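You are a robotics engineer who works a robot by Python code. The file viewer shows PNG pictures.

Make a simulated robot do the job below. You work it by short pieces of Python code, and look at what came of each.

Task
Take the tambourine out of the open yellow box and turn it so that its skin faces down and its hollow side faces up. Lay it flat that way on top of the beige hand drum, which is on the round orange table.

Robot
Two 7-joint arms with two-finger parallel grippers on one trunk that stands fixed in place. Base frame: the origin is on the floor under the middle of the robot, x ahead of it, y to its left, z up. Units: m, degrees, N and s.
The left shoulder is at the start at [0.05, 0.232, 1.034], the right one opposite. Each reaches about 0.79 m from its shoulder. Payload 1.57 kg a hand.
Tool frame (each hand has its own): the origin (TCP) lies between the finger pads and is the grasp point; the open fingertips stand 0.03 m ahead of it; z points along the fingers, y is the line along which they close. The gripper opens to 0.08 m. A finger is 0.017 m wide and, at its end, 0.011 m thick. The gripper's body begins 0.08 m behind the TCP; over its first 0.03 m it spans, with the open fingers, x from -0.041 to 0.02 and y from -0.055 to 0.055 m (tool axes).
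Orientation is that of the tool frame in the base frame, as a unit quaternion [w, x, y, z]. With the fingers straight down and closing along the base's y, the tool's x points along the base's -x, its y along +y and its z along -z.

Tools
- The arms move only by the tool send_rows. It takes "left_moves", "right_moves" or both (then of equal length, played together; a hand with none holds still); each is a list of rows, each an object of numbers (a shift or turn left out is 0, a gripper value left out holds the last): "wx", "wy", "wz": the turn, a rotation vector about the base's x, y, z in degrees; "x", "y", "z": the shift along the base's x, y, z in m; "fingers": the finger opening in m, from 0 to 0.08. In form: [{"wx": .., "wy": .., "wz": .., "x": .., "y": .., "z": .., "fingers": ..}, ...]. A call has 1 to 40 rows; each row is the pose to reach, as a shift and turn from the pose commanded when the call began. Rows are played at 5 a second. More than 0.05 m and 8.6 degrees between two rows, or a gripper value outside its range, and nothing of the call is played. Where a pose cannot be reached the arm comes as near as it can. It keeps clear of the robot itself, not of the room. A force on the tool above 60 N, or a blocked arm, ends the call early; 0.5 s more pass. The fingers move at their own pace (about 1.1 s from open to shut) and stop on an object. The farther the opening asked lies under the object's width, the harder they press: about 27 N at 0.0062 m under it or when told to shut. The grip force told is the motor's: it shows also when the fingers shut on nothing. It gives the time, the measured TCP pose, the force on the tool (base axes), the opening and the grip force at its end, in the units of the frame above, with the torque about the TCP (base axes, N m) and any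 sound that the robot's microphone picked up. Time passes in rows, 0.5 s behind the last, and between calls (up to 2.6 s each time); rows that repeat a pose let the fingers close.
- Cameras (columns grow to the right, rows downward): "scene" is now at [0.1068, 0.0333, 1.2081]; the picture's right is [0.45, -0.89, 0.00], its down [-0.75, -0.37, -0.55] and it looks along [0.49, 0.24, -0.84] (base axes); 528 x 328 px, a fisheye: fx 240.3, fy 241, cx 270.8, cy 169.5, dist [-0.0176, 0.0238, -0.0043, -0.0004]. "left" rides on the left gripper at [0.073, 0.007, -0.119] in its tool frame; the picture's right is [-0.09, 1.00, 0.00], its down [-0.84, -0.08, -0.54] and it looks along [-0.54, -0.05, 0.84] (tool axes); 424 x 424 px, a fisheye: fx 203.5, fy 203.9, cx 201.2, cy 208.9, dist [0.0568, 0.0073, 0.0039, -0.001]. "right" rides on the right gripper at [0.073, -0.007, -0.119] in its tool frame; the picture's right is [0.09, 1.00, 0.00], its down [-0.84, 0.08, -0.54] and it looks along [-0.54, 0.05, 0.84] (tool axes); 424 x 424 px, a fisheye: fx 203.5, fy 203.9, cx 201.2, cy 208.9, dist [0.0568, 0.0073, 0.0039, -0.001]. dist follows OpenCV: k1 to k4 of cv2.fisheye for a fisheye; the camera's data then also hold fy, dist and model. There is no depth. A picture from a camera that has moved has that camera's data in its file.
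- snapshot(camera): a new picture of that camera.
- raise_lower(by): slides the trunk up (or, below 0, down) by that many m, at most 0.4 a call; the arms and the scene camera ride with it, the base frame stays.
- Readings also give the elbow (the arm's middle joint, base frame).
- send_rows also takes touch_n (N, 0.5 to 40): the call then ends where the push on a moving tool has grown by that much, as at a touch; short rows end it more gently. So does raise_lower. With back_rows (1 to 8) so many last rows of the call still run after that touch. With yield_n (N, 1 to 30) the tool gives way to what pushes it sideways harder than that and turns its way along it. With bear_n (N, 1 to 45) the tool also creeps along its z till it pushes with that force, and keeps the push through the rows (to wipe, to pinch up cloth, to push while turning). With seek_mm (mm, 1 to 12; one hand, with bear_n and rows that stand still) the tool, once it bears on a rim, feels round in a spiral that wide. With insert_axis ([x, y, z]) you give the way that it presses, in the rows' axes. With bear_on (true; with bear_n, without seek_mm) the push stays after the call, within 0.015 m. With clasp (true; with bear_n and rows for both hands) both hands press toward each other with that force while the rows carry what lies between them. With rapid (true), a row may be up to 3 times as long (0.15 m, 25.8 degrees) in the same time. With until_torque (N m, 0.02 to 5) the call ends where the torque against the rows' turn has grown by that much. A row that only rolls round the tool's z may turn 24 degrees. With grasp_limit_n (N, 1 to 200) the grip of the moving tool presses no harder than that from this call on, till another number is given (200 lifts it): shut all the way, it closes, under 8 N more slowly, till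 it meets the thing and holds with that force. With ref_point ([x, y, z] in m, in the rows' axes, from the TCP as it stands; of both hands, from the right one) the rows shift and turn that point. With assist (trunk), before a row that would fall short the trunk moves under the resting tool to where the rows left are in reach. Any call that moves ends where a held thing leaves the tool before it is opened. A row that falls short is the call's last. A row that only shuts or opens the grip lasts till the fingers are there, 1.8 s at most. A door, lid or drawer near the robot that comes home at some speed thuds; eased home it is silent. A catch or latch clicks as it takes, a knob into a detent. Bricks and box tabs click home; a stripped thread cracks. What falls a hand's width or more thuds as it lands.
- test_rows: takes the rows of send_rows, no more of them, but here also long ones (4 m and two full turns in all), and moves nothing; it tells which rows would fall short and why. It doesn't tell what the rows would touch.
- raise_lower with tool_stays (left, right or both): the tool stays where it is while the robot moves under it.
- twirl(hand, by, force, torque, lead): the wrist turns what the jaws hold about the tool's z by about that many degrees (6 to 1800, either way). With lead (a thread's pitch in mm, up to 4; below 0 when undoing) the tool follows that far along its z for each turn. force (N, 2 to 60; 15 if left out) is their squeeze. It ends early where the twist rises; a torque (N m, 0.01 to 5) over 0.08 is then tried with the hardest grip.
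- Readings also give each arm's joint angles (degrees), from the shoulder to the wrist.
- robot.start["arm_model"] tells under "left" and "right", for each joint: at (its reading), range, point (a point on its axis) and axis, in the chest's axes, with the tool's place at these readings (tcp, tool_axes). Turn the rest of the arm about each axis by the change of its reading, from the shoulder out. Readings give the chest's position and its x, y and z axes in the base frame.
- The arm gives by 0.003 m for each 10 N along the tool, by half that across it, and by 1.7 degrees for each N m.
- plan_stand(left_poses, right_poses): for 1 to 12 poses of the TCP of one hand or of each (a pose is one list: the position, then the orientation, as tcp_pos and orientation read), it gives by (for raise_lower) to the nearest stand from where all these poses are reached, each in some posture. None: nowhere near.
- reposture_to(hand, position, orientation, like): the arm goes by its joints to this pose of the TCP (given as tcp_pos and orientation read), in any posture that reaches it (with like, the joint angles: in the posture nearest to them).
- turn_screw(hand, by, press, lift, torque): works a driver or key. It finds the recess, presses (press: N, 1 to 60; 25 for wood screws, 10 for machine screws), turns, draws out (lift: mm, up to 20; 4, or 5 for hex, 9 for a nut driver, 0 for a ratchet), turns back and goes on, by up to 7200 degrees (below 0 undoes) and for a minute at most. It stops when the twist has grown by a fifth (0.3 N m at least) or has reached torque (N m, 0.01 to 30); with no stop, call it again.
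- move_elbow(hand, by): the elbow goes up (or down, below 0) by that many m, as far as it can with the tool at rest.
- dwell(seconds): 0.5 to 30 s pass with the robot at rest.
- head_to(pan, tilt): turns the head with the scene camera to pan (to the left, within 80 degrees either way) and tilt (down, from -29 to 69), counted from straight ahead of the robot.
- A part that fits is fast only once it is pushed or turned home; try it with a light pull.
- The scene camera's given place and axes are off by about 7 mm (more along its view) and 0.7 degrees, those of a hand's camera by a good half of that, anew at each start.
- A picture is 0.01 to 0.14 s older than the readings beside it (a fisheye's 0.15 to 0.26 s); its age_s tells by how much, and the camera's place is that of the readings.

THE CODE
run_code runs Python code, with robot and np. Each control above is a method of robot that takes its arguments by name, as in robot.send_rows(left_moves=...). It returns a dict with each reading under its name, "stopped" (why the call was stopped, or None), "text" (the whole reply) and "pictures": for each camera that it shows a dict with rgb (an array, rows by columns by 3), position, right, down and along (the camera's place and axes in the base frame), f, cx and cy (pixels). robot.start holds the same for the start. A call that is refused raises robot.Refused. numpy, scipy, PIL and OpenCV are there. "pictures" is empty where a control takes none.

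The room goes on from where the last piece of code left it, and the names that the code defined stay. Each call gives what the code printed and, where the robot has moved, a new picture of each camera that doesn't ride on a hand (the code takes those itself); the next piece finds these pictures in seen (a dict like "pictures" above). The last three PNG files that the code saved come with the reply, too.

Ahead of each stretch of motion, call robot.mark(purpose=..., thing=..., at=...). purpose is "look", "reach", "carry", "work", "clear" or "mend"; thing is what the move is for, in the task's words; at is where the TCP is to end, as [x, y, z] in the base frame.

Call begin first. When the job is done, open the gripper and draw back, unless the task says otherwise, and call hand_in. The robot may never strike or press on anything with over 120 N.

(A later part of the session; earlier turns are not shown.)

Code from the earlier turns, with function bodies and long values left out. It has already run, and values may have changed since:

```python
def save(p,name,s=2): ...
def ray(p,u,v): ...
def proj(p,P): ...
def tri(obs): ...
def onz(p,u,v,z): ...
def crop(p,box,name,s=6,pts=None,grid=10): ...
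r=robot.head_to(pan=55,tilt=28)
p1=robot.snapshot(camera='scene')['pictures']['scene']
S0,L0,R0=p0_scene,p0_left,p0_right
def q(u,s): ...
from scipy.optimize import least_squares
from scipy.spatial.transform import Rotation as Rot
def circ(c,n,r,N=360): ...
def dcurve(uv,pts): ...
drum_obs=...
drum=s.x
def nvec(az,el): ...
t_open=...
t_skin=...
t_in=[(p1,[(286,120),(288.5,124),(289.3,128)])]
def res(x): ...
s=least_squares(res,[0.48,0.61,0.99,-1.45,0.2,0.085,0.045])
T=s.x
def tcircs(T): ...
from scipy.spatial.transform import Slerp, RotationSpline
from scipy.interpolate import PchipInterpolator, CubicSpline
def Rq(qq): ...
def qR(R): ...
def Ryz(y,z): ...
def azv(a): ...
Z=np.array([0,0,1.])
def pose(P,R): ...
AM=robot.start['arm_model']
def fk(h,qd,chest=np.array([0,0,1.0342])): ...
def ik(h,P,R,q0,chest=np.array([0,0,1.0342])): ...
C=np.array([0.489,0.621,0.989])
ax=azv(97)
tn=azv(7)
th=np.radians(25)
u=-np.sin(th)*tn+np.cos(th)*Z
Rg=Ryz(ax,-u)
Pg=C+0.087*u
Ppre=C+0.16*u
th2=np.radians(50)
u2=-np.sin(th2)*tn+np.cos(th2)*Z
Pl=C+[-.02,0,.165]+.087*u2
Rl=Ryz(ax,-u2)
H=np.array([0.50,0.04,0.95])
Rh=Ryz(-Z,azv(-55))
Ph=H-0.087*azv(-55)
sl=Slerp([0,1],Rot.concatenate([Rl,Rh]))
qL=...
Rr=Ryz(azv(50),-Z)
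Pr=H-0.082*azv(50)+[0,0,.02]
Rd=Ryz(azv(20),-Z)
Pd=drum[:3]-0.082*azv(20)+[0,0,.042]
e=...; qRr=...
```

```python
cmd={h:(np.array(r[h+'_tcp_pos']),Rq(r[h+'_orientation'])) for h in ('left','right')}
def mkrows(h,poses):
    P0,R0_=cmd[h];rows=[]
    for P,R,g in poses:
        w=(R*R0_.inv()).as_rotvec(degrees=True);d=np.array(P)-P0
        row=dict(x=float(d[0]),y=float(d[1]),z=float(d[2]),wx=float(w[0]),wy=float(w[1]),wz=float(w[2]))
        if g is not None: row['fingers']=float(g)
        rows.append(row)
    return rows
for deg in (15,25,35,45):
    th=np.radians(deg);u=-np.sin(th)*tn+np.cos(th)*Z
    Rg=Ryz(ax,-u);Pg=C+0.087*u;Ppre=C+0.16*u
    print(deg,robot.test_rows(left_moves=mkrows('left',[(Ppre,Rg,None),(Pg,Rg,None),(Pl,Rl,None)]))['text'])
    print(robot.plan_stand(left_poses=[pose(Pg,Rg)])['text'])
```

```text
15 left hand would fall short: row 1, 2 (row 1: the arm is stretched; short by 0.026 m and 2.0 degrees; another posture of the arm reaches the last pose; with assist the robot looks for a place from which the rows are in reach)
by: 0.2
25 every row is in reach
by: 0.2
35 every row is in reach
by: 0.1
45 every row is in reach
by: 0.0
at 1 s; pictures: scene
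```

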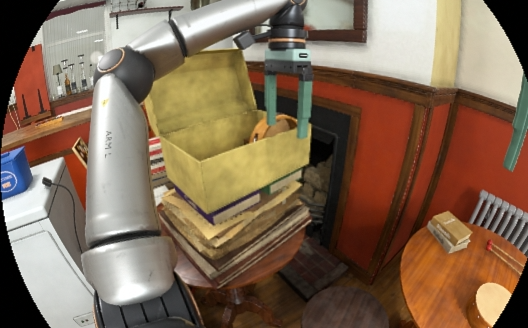

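```python
def path(h,wps,N=None,vmax=0.04,wmax=7.0,g0=None,g1=None,knots=None):
    P0,R0_=cmd[h]
    Ps=np.array([P0]+[w[0] for w in wps]);Rs=Rot.concatenate([R0_]+[w[1] for w in wps])
    if knots is None:
        d=[max(np.linalg.norm(Ps[i+1]-Ps[i])/vmax,np.degrees((Rs[i+1]*Rs[i].inv()).magnitude())/wmax,1e-3) for i in range(len(wps))]
        k=np.r_[0,np.cumsum(d)];tot=k[-1];k=k/tot
    else: k=np.array(knots);tot=10
    if N is None: N=max(2,int(np.ceil(tot*1.35)))
    t=np.linspace(0,1,1001);v=np.clip(np.minimum(t,1-t)/0.22,0,1);S=np.cumsum(v);S=(S-S[0])/(S[-1]-S[0])
    ss=np.interp(np.arange(1,N+1)/N,t,S)
    fp=PchipInterpolator(k,Ps);fr=PchipInterpolator(k,(Rs*R0_.inv()).as_rotvec())
    return [(fp(s),Rot.from_rotvec(fr(s))*R0_,None if g1 is None else g0+(g1-g0)*min(1,s*1.5)) for s in ss]
def show(r):
    print('stopped',r['stopped'],'t',r['time_s'],'chest',r['chest position'])
    for h in ('left','right'):
        print(h,r[h+'_tcp_pos'],r[h+'_orientation'],'F',r[h+'_ft_force'],'M',r[h+'_wrist_torque'],'gap',r[h+'_finger_gap'],r[h+'_grip_force'],'q',r[h+'_joint angles'],'el',r[h+'_elbow'])
    for l in r['text'].split('\n'):
        if not l.startswith(('left_','right_','time_s','chest','trunk','head')): print('  >',l)
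def go(left=None,right=None,**kw):
    global r
    a={}
    if left is not None:a['left_moves']=mkrows('left',left)
    if right is not None:a['right_moves']=mkrows('right',right)
    r=robot.send_rows(**a,**kw)
    for h,pp in (('left',left),('right',right)):
        if pp is not None:
            m=(np.array(r[h+'_tcp_pos']),Rq(r[h+'_orientation']))
            cmd[h]=m if (r['stopped'] or np.linalg.norm(m[0]-pp[-1][0])>0.004) else (np.array(pp[-1][0]),pp[-1][1])
    show(r);return r
def snap(c): return robot.snapshot(camera=c)['pictures'][c]
th=np.radians(25);u=-np.sin(th)*tn+np.cos(th)*Z
Rg=Ryz(ax,-u);Pg=C+0.087*u;Ppre=C+0.16*u
pp=path('left',[(Ppre,Rg)])
print(len(pp),robot.test_rows(left_moves=mkrows('left',pp))['text'])
robot.mark(purpose='reach',thing='tambourine',at=[float(v) for v in Ppre])
go(left=pp)
L1=snap('left');S2=snap('scene');save(L1,'a.png',2);save(S2,'b.png',3)
```

```text
7 every row is in reach
stopped None t 3.3 chest [-0.0006, 0.0006, 1.0342]
left [0.4216, 0.6129, 1.1329] [0.217, -0.06, 0.974, 0.012] F [-0.2, -0.5, -0.3] M [0.0, 0.02, -0.02] gap 0.0798 0.1 q [-17.2, 122.6, 29.2, 46.2, 116.3, -93.1, -16.9] el [0.1164, 0.4751, 1.1892]
right [0.3466, 0.0207, 1.2137] [0.0, 0.0, 1.0, 0.0] F [0.1, -0.4, 0.0] M [0.0, -0.02, 0.02] gap 0.0798 0.0 q [151.0, -6.3, -109.8, 45.5, -27.9, 115.2, -124.6] el [0.1959, -0.1822, 1.285]
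  > left joints allow a turn about the tool's z of: [150.0, -200.0]
at 3 s; pictures: scene, a.png, b.png
```

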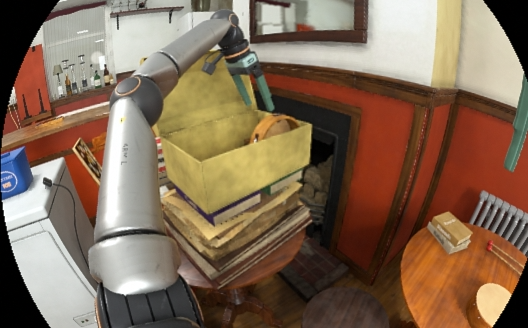

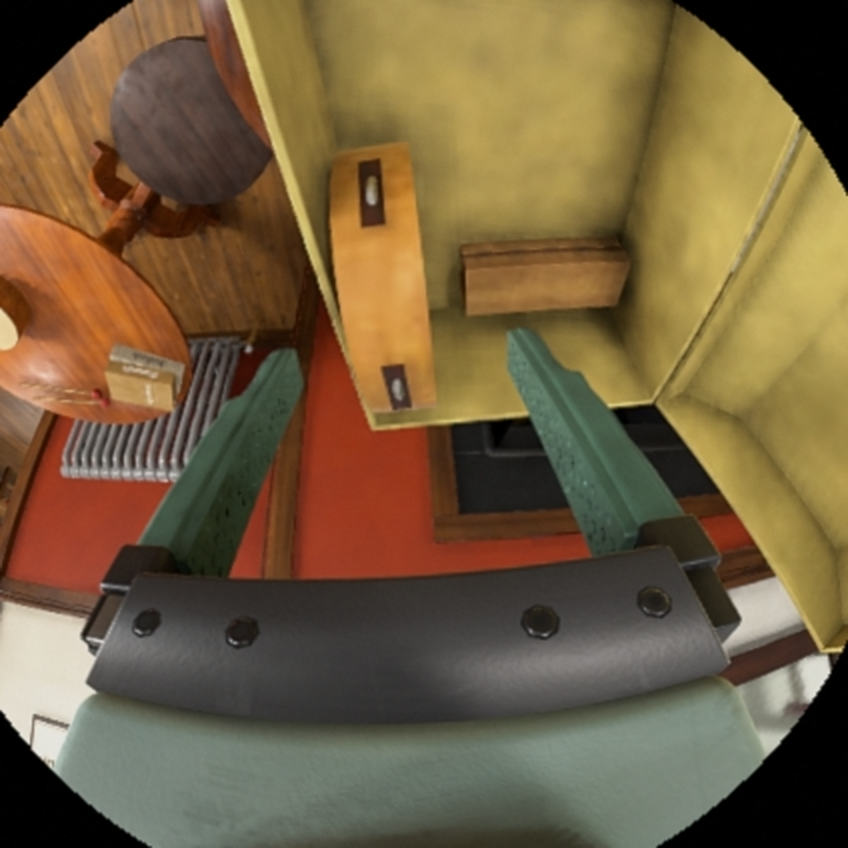

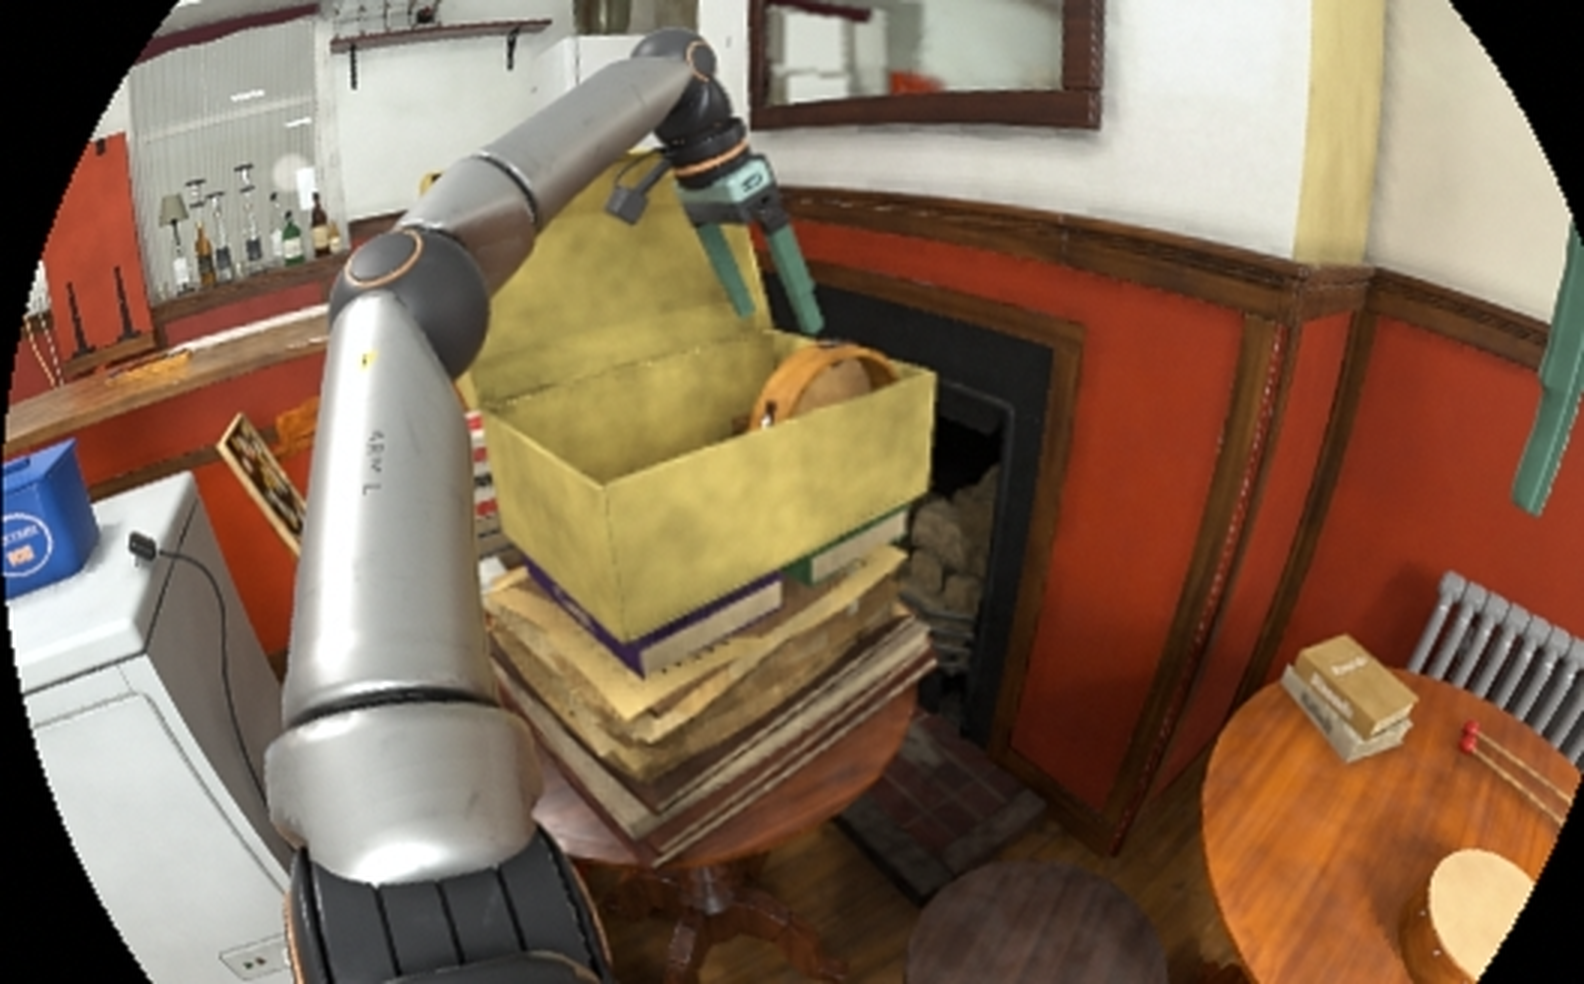

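```python
crop(L1,(125,60,285,225),'a.png',6)
crop(S2,(235,95,320,160),'b.png',12)
Pm=np.array(r['left_tcp_pos']);Rm=Rq(r['left_orientation'])
for sy in(-1,1):
    for sx in (-1,1): print(sy,sx,proj(L1,Pm+Rm.apply([sx*.0085,sy*.04,.03])))
```

```text
-1 -1 [[155.144  198.3584]]
-1 1 [[150.9787 180.3617]]
1 -1 [[249.2741 190.6532]]
1 1 [[249.7134 171.865 ]]
at 3 s; pictures: a.png, b.png
```

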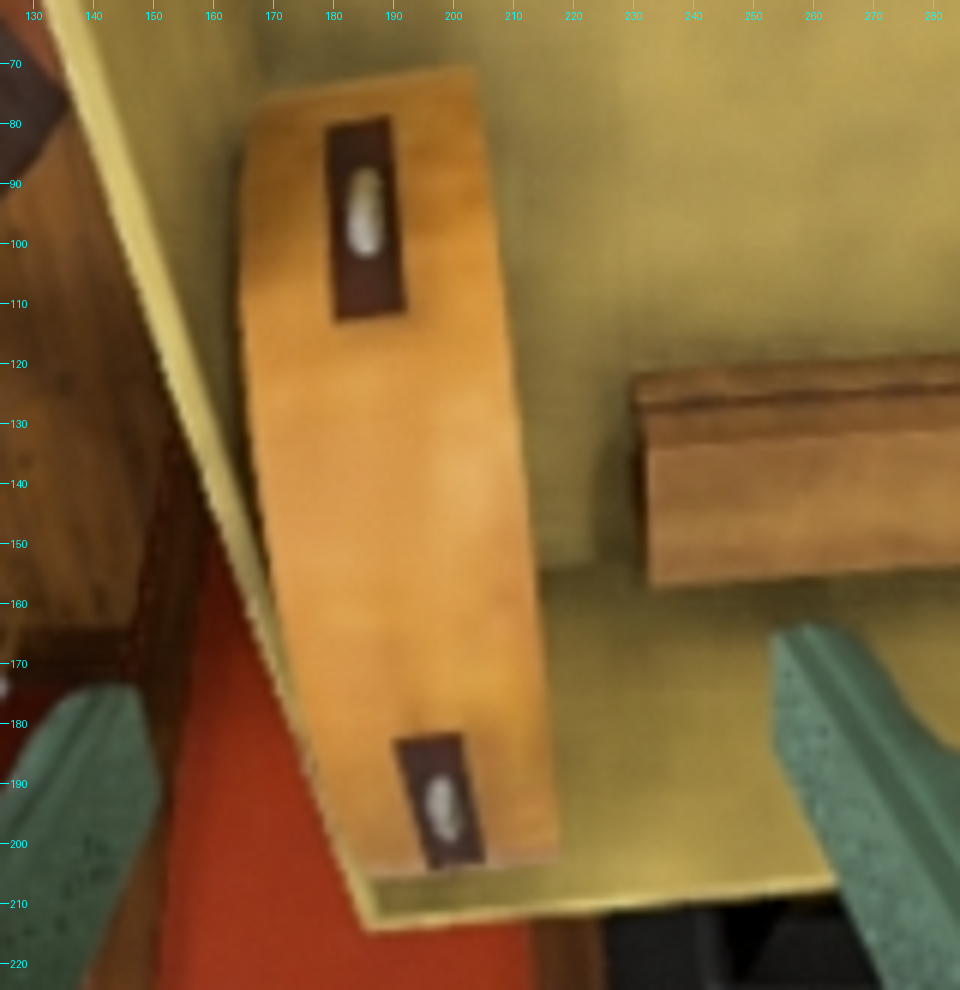

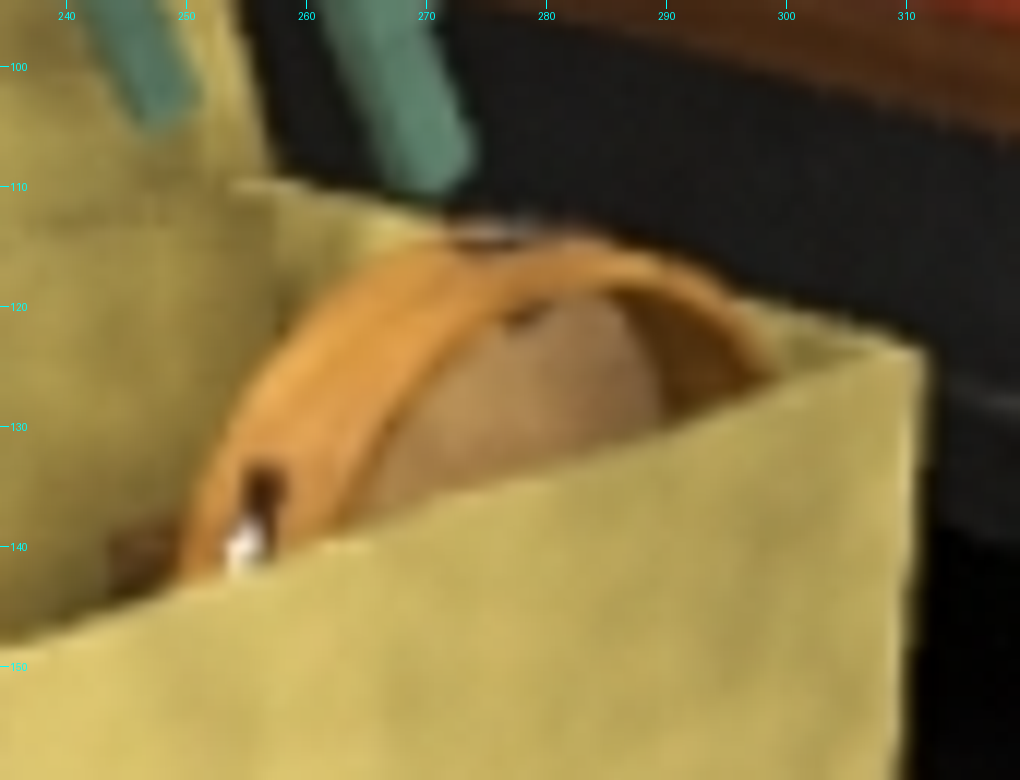

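```python
sl=[]
for a,b in [((178.5,80.7),(325.7,164.3)),((189.3,78.7),(333,163)),((180,113.2),(340,187)),((192.3,111.7),(347.3,185)),((190,182.7),(348.3,237.5)),((201.5,181.5),(355.7,236))]:
    X,e=tri([(L1,*a),(L0,*b)]);print(X,e);sl.append(X)
print('box corner',tri([(L1,185.5,215),(R0,385.7,264),(S2,311.5,123.5)]))
t_open=[(L0,[(325.5,176),(329,185),(333.5,196),(336.7,208),(338.2,220),(337.7,232),(336.7,243)]),
 (L1,[(166,80),(164.3,92),(164.2,108),(165.5,127),(168.3,147),(172.5,167),(177.3,185)]),
 (S2,[(261,137),(263.3,131),(268,124.3),(275,118.3),(283,115.8),(290,116),(295,119)])]
t_skin=[(L0,[(333,158),(342,163.5),(350,172),(356,184),(361,198),(363.5,212),(363.5,228),(361.5,242),(357,252)]),
 (L1,[(203.3,71),(205.3,82),(207.5,100),(210.3,122),(213,146),(215.7,172),(217.5,195),(217.5,202.5)]),
 (S2,[(249.3,142),(251,135),(255,127),(261,120),(268,114.7)])]
def res(x):
    n=nvec(x[3],x[4]);c=x[:3];r_=x[5];h=x[6]
    o=[(0.4 if p is S2 else 1)*dcurve(proj(p,circ(c+n*h/2,n,r_)),pts) for p,pts in t_open]+[(0.4 if p is S2 else 1)*dcurve(proj(p,circ(c-n*h/2,n,r_)),pts) for p,pts in t_skin]
    uv=proj(L1,circ(c-n*h/2,n,r_));o.append([uv[:,1].min()-70.5,uv[:,1].max()-203])
    return np.concatenate(o)
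s=least_squares(res,[0.49,0.62,0.99,-1.45,0.0,0.085,0.044]);print(s.x,np.degrees(s.x[3:5]),np.round(s.fun,1)); T=s.x
crop(S2,(225,90,325,195),'a.png',8,tcircs(T));crop(L0,(280,130,424,290),'b.png',5,tcircs(T));crop(L1,(125,60,285,225),'c.png',5,tcircs(T))
print('in tool',Rm.inv().apply(T[:3]-Pm))
```

```text
[0.3914 0.594  1.0038] [array([0. , 0.7]), array([-0. , -0.5])]
[0.3886 0.6049 1.0059] [array([-0. ,  0.9]), array([-0. , -0.6])]
[0.4071 0.5967 1.0436] [array([0.1, 1.2]), array([-0.1, -0.9])]
[0.4048 0.6079 1.0443] [array([0. , 0.9]), array([-0.1, -0.6])]
[0.4642 0.6058 1.0801] [array([0.2, 1.4]), array([-0.3, -1. ])]
[0.4622 0.6173 1.0808] [array([0.2, 1.8]), array([-0.4, -1.3])]
box corner (array([0.6075, 0.5966, 1.0354]), [array([-0.3,  2. ]), array([-1. , -0.4]), array([-1.1, -0. ])])
[ 0.478   0.6138  0.993  -1.4141  0.0044  0.087   0.0411] [-81.02     0.2493] [ 1.4  0.3  0.5  0.4  0.1  1.2  1.3  0.1  0.2  0.3  0.4  0.1  0.5  1.   1.   0.8  0.7  0.5  0.3  0.4  0.8  0.7  0.1  0.7  0.2  0.3  0.2  0.   0.9  1.8  0.2
  0.   0.2  0.1  0.1  0.1  0.3  0.7  1.3  1.2  1.2  1.2  0.7 -0.1  0.7]
in tool [ 0.0086 -0.0056  0.1505]
at 3 s; pictures: a.png, b.png, c.png
```

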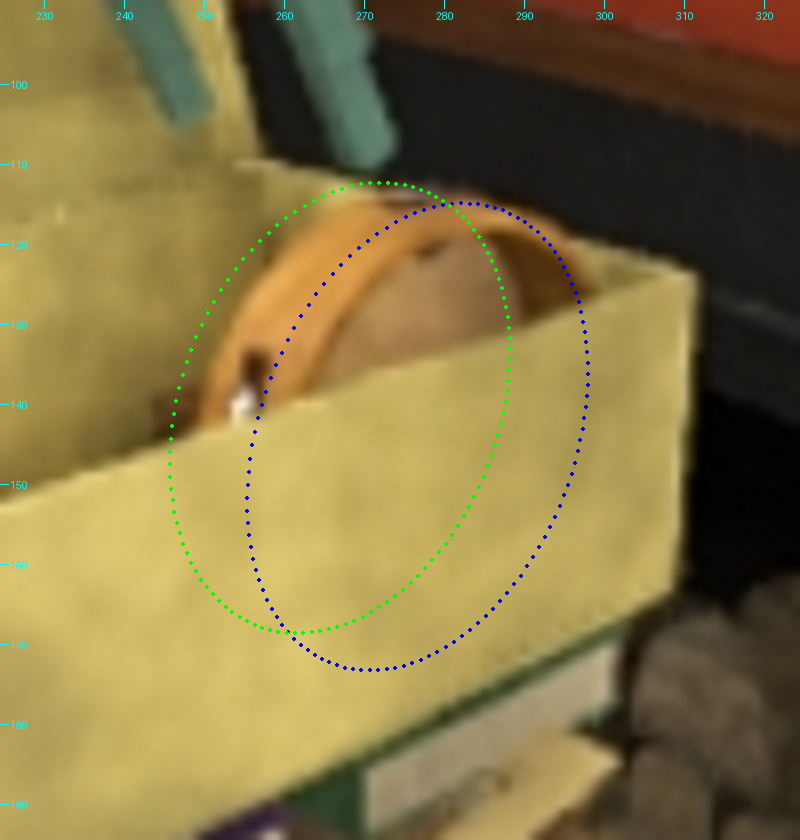

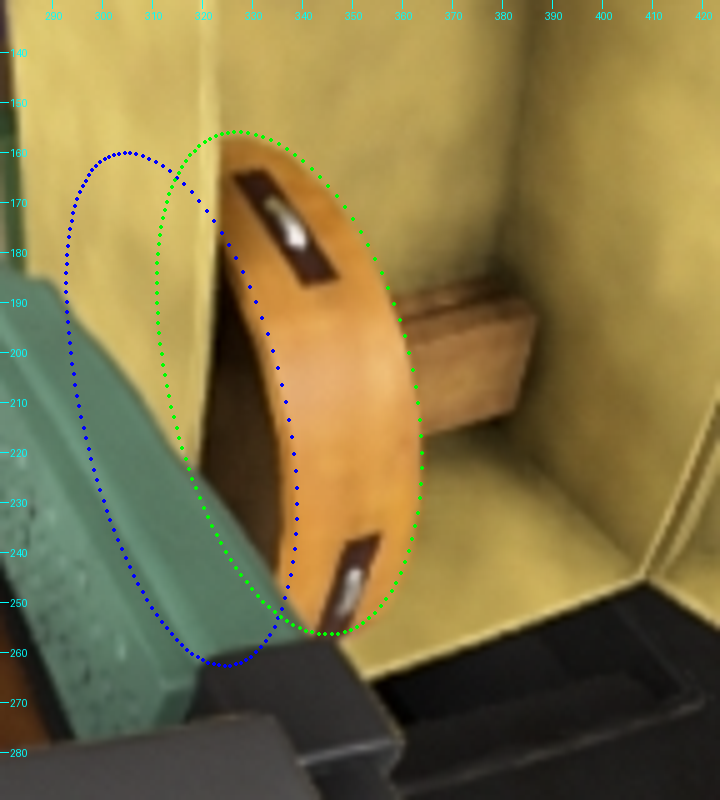

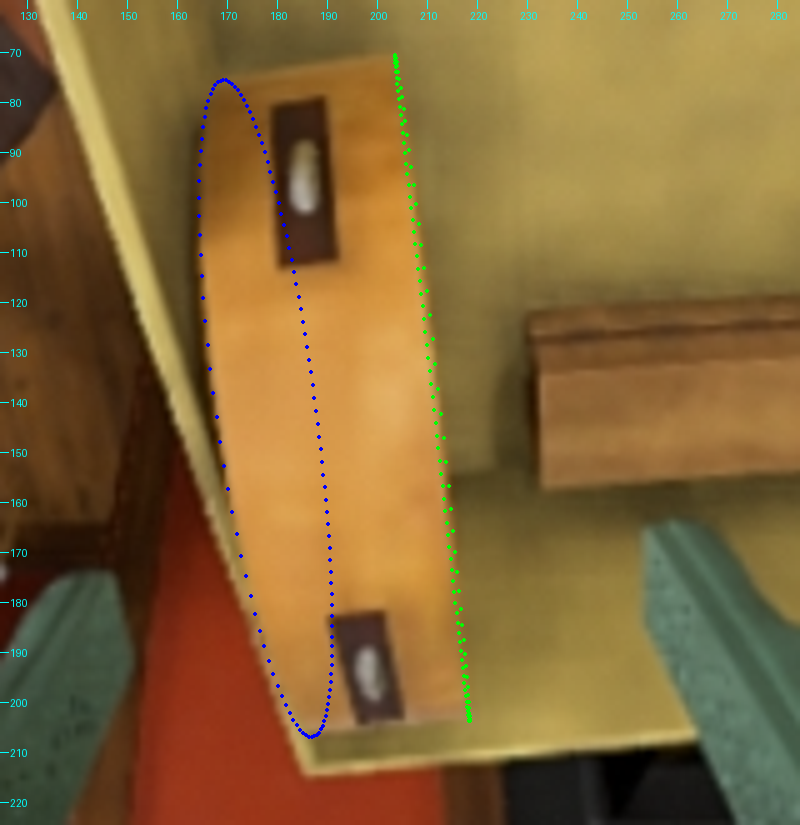

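```python
C=np.array([0.479,0.614,0.992]);ax=azv(99);tn=azv(9)
th=np.radians(23);u=-np.sin(th)*tn+np.cos(th)*Z
Rg=Ryz(ax,-u);Pg=C+0.090*u
pp=path('left',[(Pg,Rg)],N=8,g0=0.08,g1=0.06)
robot.mark(purpose='reach',thing='tambourine',at=[float(v) for v in Pg])
go(left=pp,touch_n=5)
if not r['stopped']:
    go(left=[(Pg,Rg,0.0)])
L2=snap('left');S3=snap('scene');save(L2,'a.png',2);crop(S3,(200,40,340,180),'b.png',6)
```

```text
stopped None t 6.5 chest [-0.0006, 0.0006, 1.0342]
left [0.4461, 0.609, 1.0737] [0.199, -0.076, 0.977, 0.017] F [-0.1, 0.8, 0.1] M [-0.01, -0.01, 0.0] gap 0.06 0.1 q [-20.3, 118.8, 27.4, 54.9, 114.3, -85.8, -10.4] el [0.1186, 0.4855, 1.1675]
right [0.3466, 0.0207, 1.2136] [0.0, 0.0, 1.0, 0.0] F [-0.9, -0.3, 0.1] M [0.0, 0.0, 0.02] gap 0.0798 0.1 q [151.0, -6.3, -109.8, 45.5, -27.9, 115.2, -124.6] el [0.1959, -0.1822, 1.285]
  > left joints allow a turn about the tool's z of: [160.0, -190.0]
stopped None t 7.5 chest [-0.0006, 0.0006, 1.0342]
left [0.4461, 0.6091, 1.0737] [0.197, -0.077, 0.977, 0.015] F [0.3, -0.7, 0.5] M [-0.01, -0.02, -0.02] gap 0.0416 27.4 q [-20.9, 119.1, 27.7, 54.0, 114.8, -86.2, -10.8] el [0.1218, 0.4823, 1.17]
right [0.3466, 0.0207, 1.2136] [0.0, 0.0, 1.0, 0.0] F [0.1, -0.1, 0.5] M [-0.02, 0.0, 0.0] gap 0.0798 0.1 q [151.0, -6.3, -109.8, 45.5, -27.9, 115.2, -124.6] el [0.1959, -0.1822, 1.285]
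  > left joints allow a turn about the tool's z of: [160.0, -190.0]
at 8 s; pictures: scene, a.png, b.png
```

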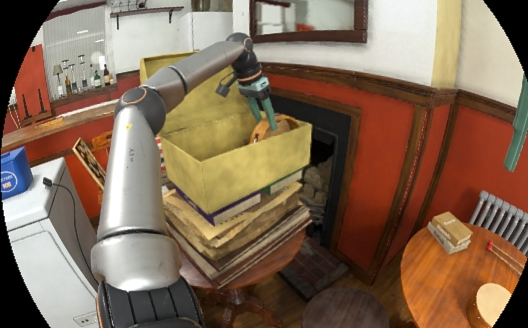

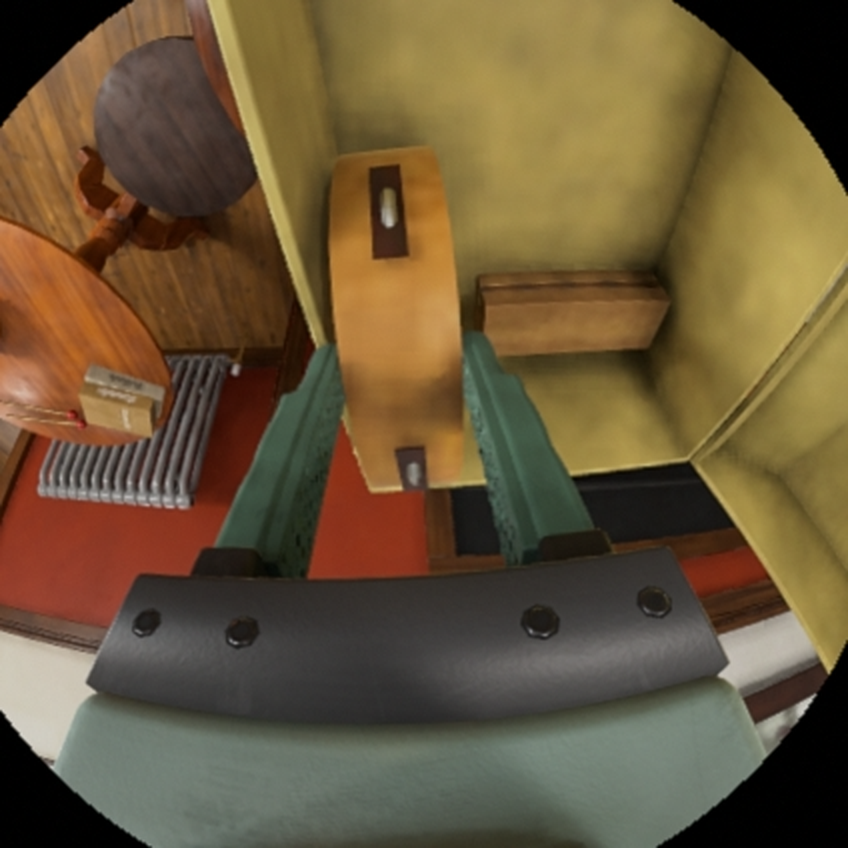

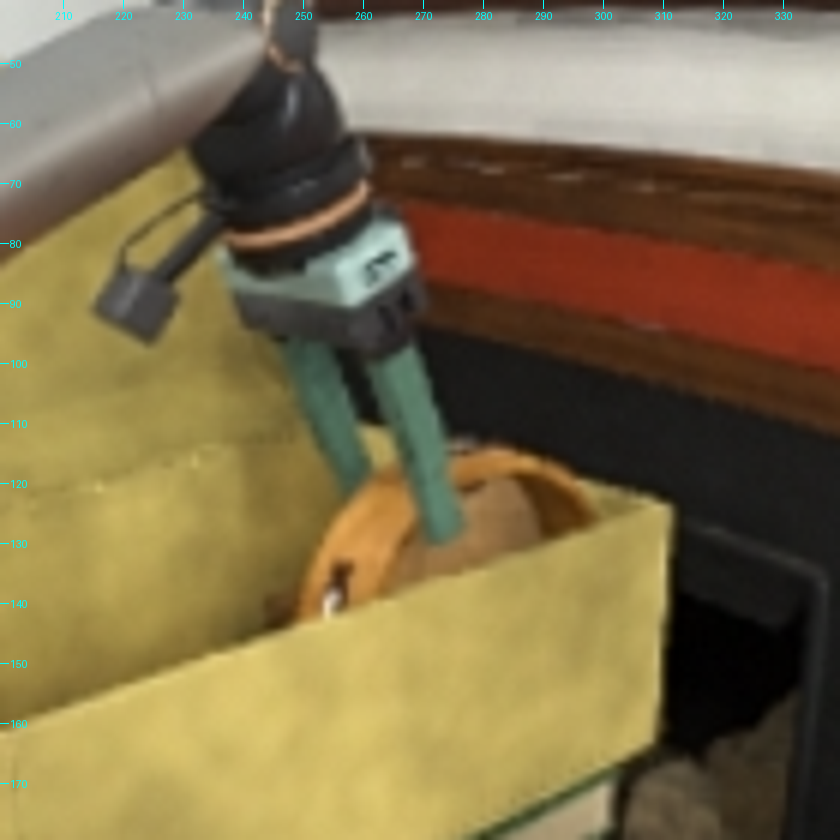

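```python
Rd=Ryz(azv(22),-Z);Pd=drum[:3]-0.083*azv(22)+[0,0,.042]
for dz in (0.10,0.12,0.14,0.16,0.18):
    print(dz,robot.test_rows(right_moves=mkrows('right',[(np.array([.45,-.01,1.12-dz]),Rd,None),(Pd+[0.008,0,-dz-.01],Rd,None)]))['text'],ik('right',Pd-[0,0,dz],Rd,qRr)[0].round())
```

```text
0.1 every row is in reach [  94.    4. -146.   40.  -40.   62.  -92.]
0.12 every row is in reach [  91.    3. -146.   36.  -40.   61.  -93.]
0.14 every row is in reach [  87.    2. -146.   32.  -40.   61.  -94.]
0.16 right hand would fall short: row 2 (row 2: the arm is stretched; short by 0.005 m and 0.0 degrees; the last pose is in reach with the trunk moved by -0.05 m; with assist the robot looks for a place from which the rows are in reach) [  83.    0. -146.   26.  -39.   62.  -96.]
0.18 right hand would fall short: row 2 (row 2: the arm is stretched; short by 0.016 m and 0.0 degrees; the last pose is in reach with the trunk moved by -0.05 m; with assist the robot looks for a place from which the rows are in reach) [  76.   -3. -145.   14.  -39.   65. -100.]
at 8 s; pictures: scene
```

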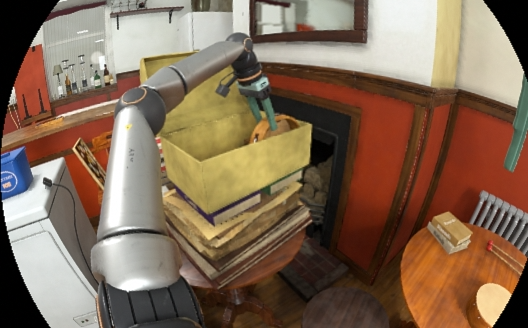

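```python
robot.mark(purpose='carry',thing='tambourine',at=[float(v) for v in Pg+[0,0,.12]])
r=robot.raise_lower(by=0.12);show(r)
dzc=r['chest position'][2]-1.0342
for h in cmd: cmd[h]=(cmd[h][0]+[0,0,dzc],cmd[h][1])
L3=snap('left');save(L3,'a.png',2)
```

```text
stopped None t 9.6 chest [-0.0008, -0.0009, 1.1545]
left [0.4444, 0.6091, 1.1915] [0.2, -0.079, 0.977, 0.016] F [-0.8, -0.2, -1.5] M [-0.01, 0.11, 0.01] gap 0.0416 26.8 q [-19.9, 119.2, 26.2, 54.6, 115.5, -85.4, -10.7] el [0.1186, 0.4856, 1.2889]
right [0.3464, 0.021, 1.332] [0.0, 0.0, 1.0, 0.0] F [-0.4, 0.1, -0.2] M [0.01, -0.06, 0.01] gap 0.0798 0.1 q [151.1, -6.4, -110.1, 45.4, -27.8, 115.1, -124.8] el [0.1939, -0.1825, 1.4058]
at 10 s; pictures: scene, a.png
```

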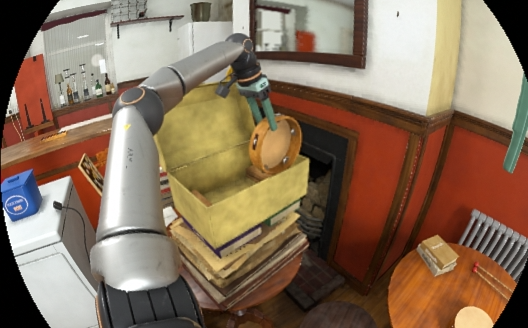

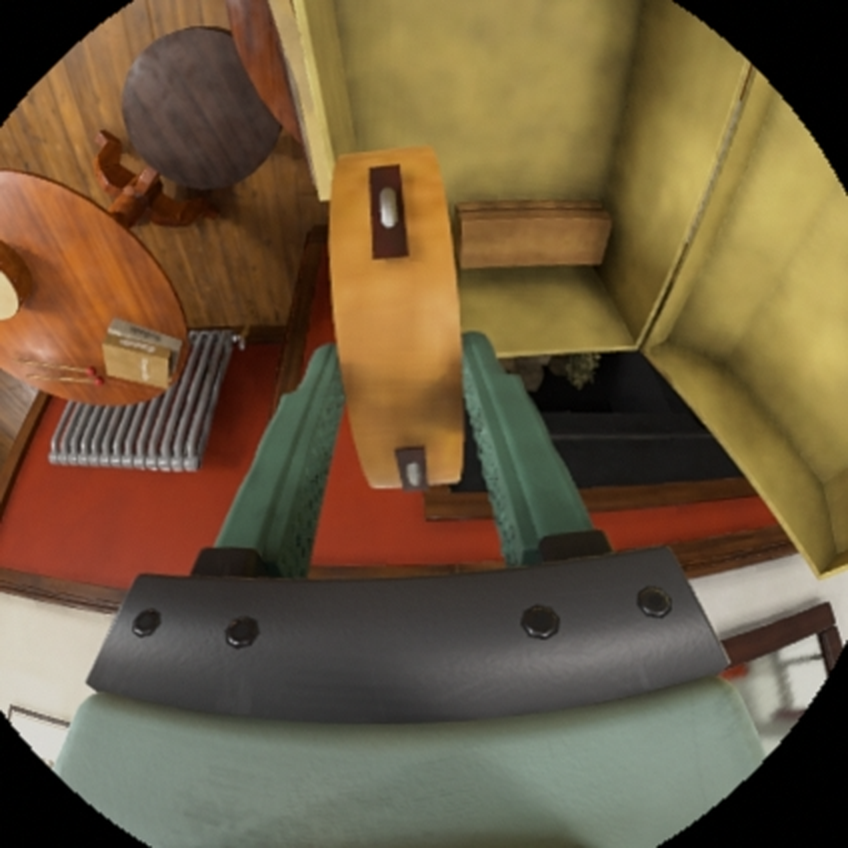

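```python
chest=np.array(r['chest position'])
H=np.array([0.52,0.03,1.11]);Rh=Ryz(-Z,azv(-55));Ph=H-0.089*azv(-55)
P0,R0c=cmd['left']
slp=Slerp([0,1],Rot.concatenate([R0c,Rh]))
wps=[(P0+[-.012,-.002,.04],R0c),(np.array([0.44,0.43,1.225]),slp(0.36)),(Ph,Rh)]
pl=path('left',wps,N=24,knots=[0,.09,.42,1])
Rr=Ryz(azv(26),-Z);Pr=H-0.083*azv(26)+[0,0,.085]
pr0=path('right',[(Pr,Rr)],N=14,g0=0.08,g1=0.045)
pr=[(cmd['right'][0],cmd['right'][1],0.08)]*10+pr0
qL=np.array(r['left_joint angles'])
bo=np.array([0.222,0.535,0]);
def dbox(P):
    d=np.atleast_2d(P)-bo;a=d@azv(9);b=d@azv(99);z=d[:,2]
    return np.linalg.norm(np.stack([a-np.clip(a,0,.39),b-np.clip(b,0,.29),z-np.clip(z,.7,1.037)],1),axis=1).min()
for (P,R,_),(P2,R2,_) in zip(pl,pr):
    qL,e=ik('left',P,R,qL,chest);pts=fk('left',qL,chest)[2]
    seg=np.vstack([np.linspace(pts[1],pts[3],10),np.linspace(pts[3],pts[5],10),np.linspace(pts[5],P,10)])
    c=P+R.apply([0,0,.089]);n=R.apply([0,1,0]);tp=np.vstack([circ(c+n*.021,n,.087,36),circ(c-n*.021,n,.087,36)])
    print(P,qL.round(),round(e,1),pts[3],'arm %.3f tamb %.3f right %.3f xz %.2f'%(dbox(seg),dbox(tp),np.linalg.norm(tp-(P2-.03*Z),axis=1).min(),R.apply([1,0,0])[2]))
print(robot.test_rows(left_moves=mkrows('left',pl),right_moves=mkrows('right',pr))['text'])
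```

```text
[0.4434 0.6085 1.198 ] [-20. 120.  26.  53. 116. -86. -11.] 0.0 [0.1193 0.4823 1.293 ] arm 0.161 tamb 0.000 right 0.581 xz -0.39
[0.4406 0.6084 1.2071] [-20. 121.  27.  52. 116. -87. -12.] 0.0 [0.1198 0.4801 1.2966] arm 0.170 tamb 0.001 right 0.579 xz -0.39
[0.4362 0.6079 1.2218] [-20. 122.  27.  50. 117. -89. -13.] 0.0 [0.121  0.4763 1.3026] arm 0.185 tamb 0.016 right 0.575 xz -0.39
[0.4324 0.6068 1.2345] [-19. 123.  28.  48. 117. -91. -14.] 0.0 [0.1223 0.4725 1.308 ] arm 0.198 tamb 0.029 right 0.571 xz -0.39
[0.4324 0.6013 1.235 ] [-19. 123.  28.  49. 118. -91. -12.] 0.0 [0.1201 0.4733 1.3078] arm 0.198 tamb 0.029 right 0.565 xz -0.39
[0.4331 0.5823 1.2342] [-17. 122.  28.  53. 119. -92.  -8.] 0.0 [0.1139 0.4765 1.3054] arm 0.197 tamb 0.027 right 0.545 xz -0.39
[0.4343 0.553  1.2328] [-15. 120.  29.  58. 122. -92.  -2.] 0.0 [0.1056 0.4816 1.3003] arm 0.196 tamb 0.034 right 0.512 xz -0.39
[0.4358 0.5177 1.231 ] [-12. 117.  30.  64. 125. -91.   5.] 0.0 [0.097 0.488 1.292] arm 0.200 tamb 0.081 right 0.472 xz -0.38
[0.4375 0.4804 1.2288] [-10. 115.  30.  71. 128. -88.  12.] 0.0 [0.0896 0.4948 1.2811] arm 0.211 tamb 0.134 right 0.428 xz -0.37
[0.4392 0.4453 1.2263] [ -9. 112.  31.  77. 131. -85.  19.] 0.0 [0.0841 0.5009 1.2693] arm 0.226 tamb 0.178 right 0.386 xz -0.35
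[0.4409 0.4151 1.2234] [ -8. 109.  31.  83. 133. -81.  24.] 0.0 [0.0808 0.5057 1.2584] arm 0.241 tamb 0.210 right 0.350 xz -0.33
[0.4427 0.3857 1.2189] [ -7. 107.  32.  88. 135. -76.  29.] 0.0 [0.0785 0.51   1.2469] arm 0.252 tamb 0.234 right 0.315 xz -0.31
[0.4448 0.3561 1.2127] [ -8. 104.  32.  94. 136. -70.  33.] 0.0 [0.0772 0.5138 1.2351] arm 0.241 tamb 0.253 right 0.279 xz -0.28
[0.447  0.3264 1.2049] [ -8. 102.  31. 100. 137. -63.  36.] 0.0 [0.0768 0.5168 1.224 ] arm 0.229 tamb 0.272 right 0.243 xz -0.26
[0.4495 0.2966 1.1957] [-10. 101.  31. 105. 138. -56.  39.] 0.0 [0.0775 0.5188 1.2149] arm 0.218 tamb 0.292 right 0.208 xz -0.23
[0.4521 0.2665 1.1851] [-13. 100.  31. 110. 140. -47.  39.] 0.0 [0.0798 0.5196 1.2096] arm 0.209 tamb 0.315 right 0.174 xz -0.19
[0.4549 0.2363 1.1732] [-18. 100.  31. 115. 143. -36.  38.] 0.0 [0.0851 0.5191 1.209 ] arm 0.201 tamb 0.339 right 0.143 xz -0.16
[0.4579 0.206  1.1603] [-27. 102.  34. 119. 150. -26.  32.] 0.0 [0.0959 0.5173 1.2105] arm 0.194 tamb 0.365 right 0.113 xz -0.13
[0.461  0.1757 1.1464] [-42. 103.  44. 122. 160. -16.  22.] 0.0 [0.114  0.5147 1.2049] arm 0.183 tamb 0.392 right 0.087 xz -0.09
[0.4637 0.1495 1.1338] [-66. 104.  65. 124. 164.  -9.  16.] 1.1 [0.134  0.5125 1.1829] arm 0.161 tamb 0.416 right 0.067 xz -0.06
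[0.466  0.1291 1.1235] [-66. 107.  64. 127. 164.  -2.  18.] 19.6 [0.1472 0.5076 1.1885] arm 0.166 tamb 0.436 right 0.051 xz -0.03
[0.4676 0.1145 1.1161] [-62. 113.  51. 125.  88.  15.  93.] 0.0 [0.1708 0.4953 1.2054] arm 0.173 tamb 0.450 right 0.040 xz -0.01
[0.4686 0.1058 1.1115] [-64. 115.  51. 124.  94.  18.  87.] 0.0 [0.181  0.4906 1.2046] arm 0.173 tamb 0.458 right 0.036 xz -0.00
[0.469  0.1029 1.11  ] [-65. 116.  51. 124.  95.  19.  85.] 0.0 [0.1844 0.4889 1.2043] arm 0.173 tamb 0.461 right 0.035 xz 0.00
left hand would fall short: row 21, 22, 23, 24 (row 21: joint 1, 5 at its end (1 is at the shoulder); short by 0.022 m and 4.0 degrees; another posture of the arm reaches the last pose; with assist the robot looks for a place from which the rows are in reach)
at 10 s; pictures: scene
```

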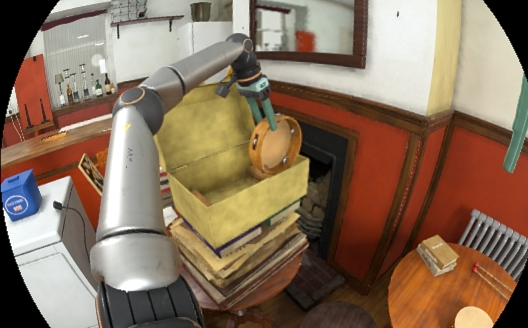

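```python
def plan(H,a,f,mid=(0.45,0.43,1.225),N=24,verbose=False):
    Rh=Ryz(-Z,azv(a));Ph=H-0.089*azv(a)
    slp=Slerp([0,1],Rot.concatenate([R0c,Rh]))
    wps=[(P0+[-.012,-.002,.04],R0c),(np.array(mid),slp(f)),(Ph,Rh)]
    pl=path('left',wps,N=N,knots=[0,.09,.48,1])
    qL=np.array(r['left_joint angles']);Q=[qL];cl=[];ct=[]
    for P,R,_ in pl:
        qL,e=ik('left',P,R,qL,chest);pts=fk('left',qL,chest)[2];Q.append(qL)
        seg=np.vstack([np.linspace(pts[1],pts[3],10),np.linspace(pts[3],pts[5],10),np.linspace(pts[5],P,10)])
        c=P+R.apply([0,0,.089]);n=R.apply([0,1,0]);tp=np.vstack([circ(c+n*.021,n,.087,36),circ(c-n*.021,n,.087,36)])
        cl.append(dbox(seg));ct.append(dbox(tp))
        if verbose: print(P,qL.round(),round(e,1),pts[3],'arm %.3f tamb %.3f xz %.2f'%(cl[-1],ct[-1],R.apply([1,0,0])[2]))
    Q=np.array(Q)
    print(H,a,f,'end',Q[-1].round(),'elbow',pts[3],'maxstep',np.abs(np.diff(Q,axis=0)).max().round(1),'j6',Q[:,5].max().round(),'cl %.3f'%min(cl),robot.test_rows(left_moves=mkrows('left',pl))['text'][:90])
    return pl,Ph,Rh
for H_ in [(0.52,0.03,1.11),(0.53,0.05,1.14)]:
    for a in (-65,-75):
        for f in (.36,.5):
            plan(np.array(H_),a,f)
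```

```text
[0.52 0.03 1.11] -65 0.36 end [-66. 112.  66. 121. 164. -10.  21.] elbow [0.1682 0.4977 1.1985] maxstep 19.9 j6 -10.0 cl 0.161 left hand would fall short: row 20, 21, 22, 23, 24 (row 20: joint 1, 5 at its end (1 is at
[0.52 0.03 1.11] -65 0.5 end [-66. 112.  66. 121. 164. -10.  21.] elbow [0.1682 0.4977 1.1985] maxstep 22.1 j6 -10.0 cl 0.160 left hand would fall short: row 19, 20, 21, 22, 23, 24 (row 19: joint 1, 5 at its end (1 i
[0.52 0.03 1.11] -75 0.36 end [-66. 114.  68. 113. 164. -25.  21.] elbow [0.1779 0.4923 1.2037] maxstep 17.3 j6 -25.0 cl 0.161 left hand would fall short: row 20, 21, 22, 23, 24 (row 20: joint 1, 5 at its end (1 is at
[0.52 0.03 1.11] -75 0.5 end [-66. 114.  68. 113. 164. -25.  21.] elbow [0.1779 0.4923 1.2037] maxstep 15.9 j6 -25.0 cl 0.161 left hand would fall short: row 18, 19, 20, 21, 22, 23, 24 (row 18: joint 1, 5 at its end 
[0.53 0.05 1.14] -65 0.36 end [-66. 110.  70. 117. 164. -16.  23.] elbow [0.1622 0.5006 1.1971] maxstep 18.5 j6 -16.0 cl 0.161 left hand would fall short: row 20, 21, 22, 23, 24 (row 20: joint 1, 5 at its end (1 is at
[0.53 0.05 1.14] -65 0.5 end [-66. 110.  70. 117. 164. -16.  23.] elbow [0.1622 0.5006 1.1971] maxstep 19.7 j6 -16.0 cl 0.161 left hand would fall short: row 19, 20, 21, 22, 23, 24 (row 19: joint 1, 5 at its end (1 i
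[0.53 0.05 1.14] -75 0.36 end [-66. 114.  72. 108. 164. -30.  23.] elbow [0.1755 0.4934 1.2038] maxstep 17.4 j6 -30.0 cl 0.161 left hand would fall short: row 20, 21, 22, 23, 24 (row 20: joint 1, 5 at its end (1 is at
[0.53 0.05 1.14] -75 0.5 end [-66. 114.  72. 108. 164. -30.  23.] elbow [0.1755 0.4934 1.2038] maxstep 14.9 j6 -30.0 cl 0.161 left hand would fall short: row 18, 19, 20, 21, 22, 23, 24 (row 18: joint 1, 5 at its end
at 10 s; pictures: scene
```

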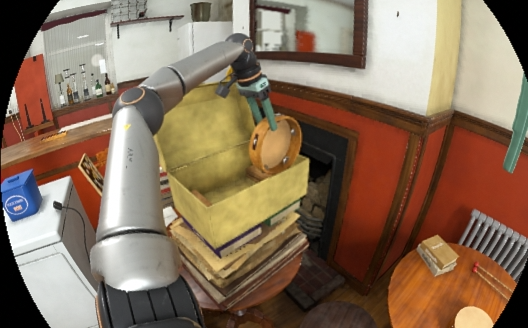

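```python
import time
def fkJ(h,qd,chest):
    m=AM[h];R=np.eye(3);t=np.zeros(3);pts=[];axs=[]
    for i in range(7):
        a=np.array(m['axis'][i]);a=a/np.linalg.norm(a);pt=np.array(m['point'][i]);pts.append(R@pt+t+chest);axs.append(R@a)
        an=np.radians(qd[i]-m['at'][i]);K=np.array([[0,-a[2],a[1]],[a[2],0,-a[0]],[-a[1],a[0],0]])
        Ri=np.eye(3)+np.sin(an)*K+(1-np.cos(an))*K@K
        t=t+R@(pt-Ri@pt);R=R@Ri
    P=R@np.array(m['tcp'])+t+chest;pts=np.array(pts);axs=np.array(axs)
    return P,R@np.array(m['tool_axes']).T,pts,np.vstack([np.cross(axs,P-pts).T,axs.T])
def track(h,poses,q0,chest):
    qd=np.array(q0,float);Q=[qd.copy()];PT=[]
    for P,R,_ in poses:
        M=R.as_matrix()
        for _i in range(3):
            p,m,pts,J=fkJ(h,qd,chest);E=M@m.T
            e=np.r_[P-p,.5*np.array([E[2,1]-E[1,2],E[0,2]-E[2,0],E[1,0]-E[0,1]])]
            qd=qd+np.degrees(J.T@np.linalg.solve(J@J.T+1e-6*np.eye(6),e))
        Q.append(qd.copy());PT.append(pts)
    return np.array(Q),np.array(PT)
def mk(x,N=24):
    H=x[:3];Rh=Ryz(-Z,azv(x[3]));Ph=H-0.089*azv(x[3])
    slp=Slerp([0,1],Rot.concatenate([R0c,Rh]))
    Rm_=slp(x[7])*Rot.from_rotvec([x[8],x[9],0],degrees=True)
    return path('left',[(P0+[-.012,-.002,.04],R0c),(x[4:7],Rm_),(Ph,Rh)],N=N,knots=[0,.09,.52,1]),Ph,Rh
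rg=np.array(AM['left']['range']);q0=np.array(r['left_joint angles'])
lo=np.array([.48,0.0,1.04,-70,.40,.33,1.16,.25,-20,-30]);hi=np.array([.60,.12,1.2,-25,.52,.45,1.27,.65,20,30])
rng=np.random.default_rng(0);out=[];t0=time.time()
while time.time()-t0<25:
    x=lo+(hi-lo)*rng.random(10);pl,_,_=mk(x,16);Q,PT=track('left',pl,q0,chest)
    mg=np.minimum(Q-rg[:,0],rg[:,1]-Q).min()
    if mg>8: out.append((np.sqrt((np.diff(Q,axis=0)**2).sum()),x,Q[-1],PT[-1,3],mg,np.abs(Q[:,5]).min()))
out.sort(key=lambda o:o[0]);print(len(out))
for o in out[:14]: print(round(o[0],1),o[1].round(2),o[2].round(),o[3].round(2),round(o[4]),round(o[5]))
```

```text
225
49.2 [  0.51   0.11   1.12 -53.82   0.42   0.44   1.21   0.51  -3.6   -2.81] [ 13.  58.  -5. 123. 110. -31.  52.] [0.1  0.48 1.01] 21 31
52.1 [  0.51   0.1    1.16 -43.05   0.46   0.4    1.16   0.42   5.34  10.2 ] [-35. 104.  33. 135. 139.  15.  48.] [0.11 0.51 1.21] 9 0
52.2 [  0.52   0.08   1.18 -45.71   0.5    0.43   1.23   0.57 -15.24 -10.79] [-29. 112.  28. 131. 122.  15.  72.] [0.12 0.5  1.25] 13 2
52.3 [  0.51   0.08   1.05 -57.03   0.46   0.43   1.16   0.31  11.15 -23.15] [  8.  33.   1. 119.  97. -49.  44.] [0.1  0.39 0.91] 22 49
52.4 [  0.51   0.09   1.16 -65.83   0.4    0.42   1.19   0.33  18.25 -15.17] [ 30.  41.  -1. 111. 109. -60.  53.] [0.18 0.42 0.97] 22 60
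52.7 [  0.53   0.1    1.04 -69.73   0.43   0.37   1.18   0.49   6.25 -14.59] [ 25.  42. -13.  94. 125. -59.  23.] [0.16 0.43 0.96] 24 54
52.7 [  0.48   0.09   1.2  -50.98   0.51   0.4    1.24   0.41  -4.57 -15.65] [-44.  97.  52. 133. 147.  -4.  42.] [0.09 0.52 1.18] 11 4
53.0 [  0.51   0.11   1.07 -65.67   0.42   0.43   1.17   0.29   8.28 -16.78] [ 17.  28.   9. 107. 104. -70.  39.] [0.14 0.37 0.91] 21 70
53.0 [  0.52   0.05   1.1  -65.71   0.41   0.43   1.18   0.39  18.8   -5.63] [ 33.  53. -26. 109. 125. -38.  35.] [0.17 0.46 1.01] 22 38
53.3 [  0.57   0.1    1.06 -52.01   0.44   0.41   1.2    0.51  13.3   -9.84] [ 22.  50. -20. 110. 110. -28.  40.] [0.14 0.45 0.98] 24 28
53.5 [  0.49   0.09   1.12 -54.06   0.44   0.42   1.24   0.57  -3.29 -16.78] [ 11.  53.  -2. 129.  98. -34.  62.] [0.1  0.47 0.98] 15 34
53.6 [  0.55   0.07   1.2  -42.84   0.5    0.42   1.26   0.52  -0.28 -12.65] [-32. 123.  32. 128. 135.  22.  67.] [0.15 0.47 1.29] 16 4
54.2 [  0.54   0.11   1.16 -43.34   0.52   0.43   1.25   0.34 -17.23  -6.07] [-43. 104.  40. 129. 121.  11.  65.] [0.12 0.51 1.21] 15 5
54.6 [  0.57   0.1    1.06 -55.19   0.49   0.4    1.16   0.64  20.   -22.59] [ 25.  49. -21. 106. 116. -33.  35.] [0.15 0.45 0.98] 24 29
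at 10 s; pictures: none, as the robot has not moved
```

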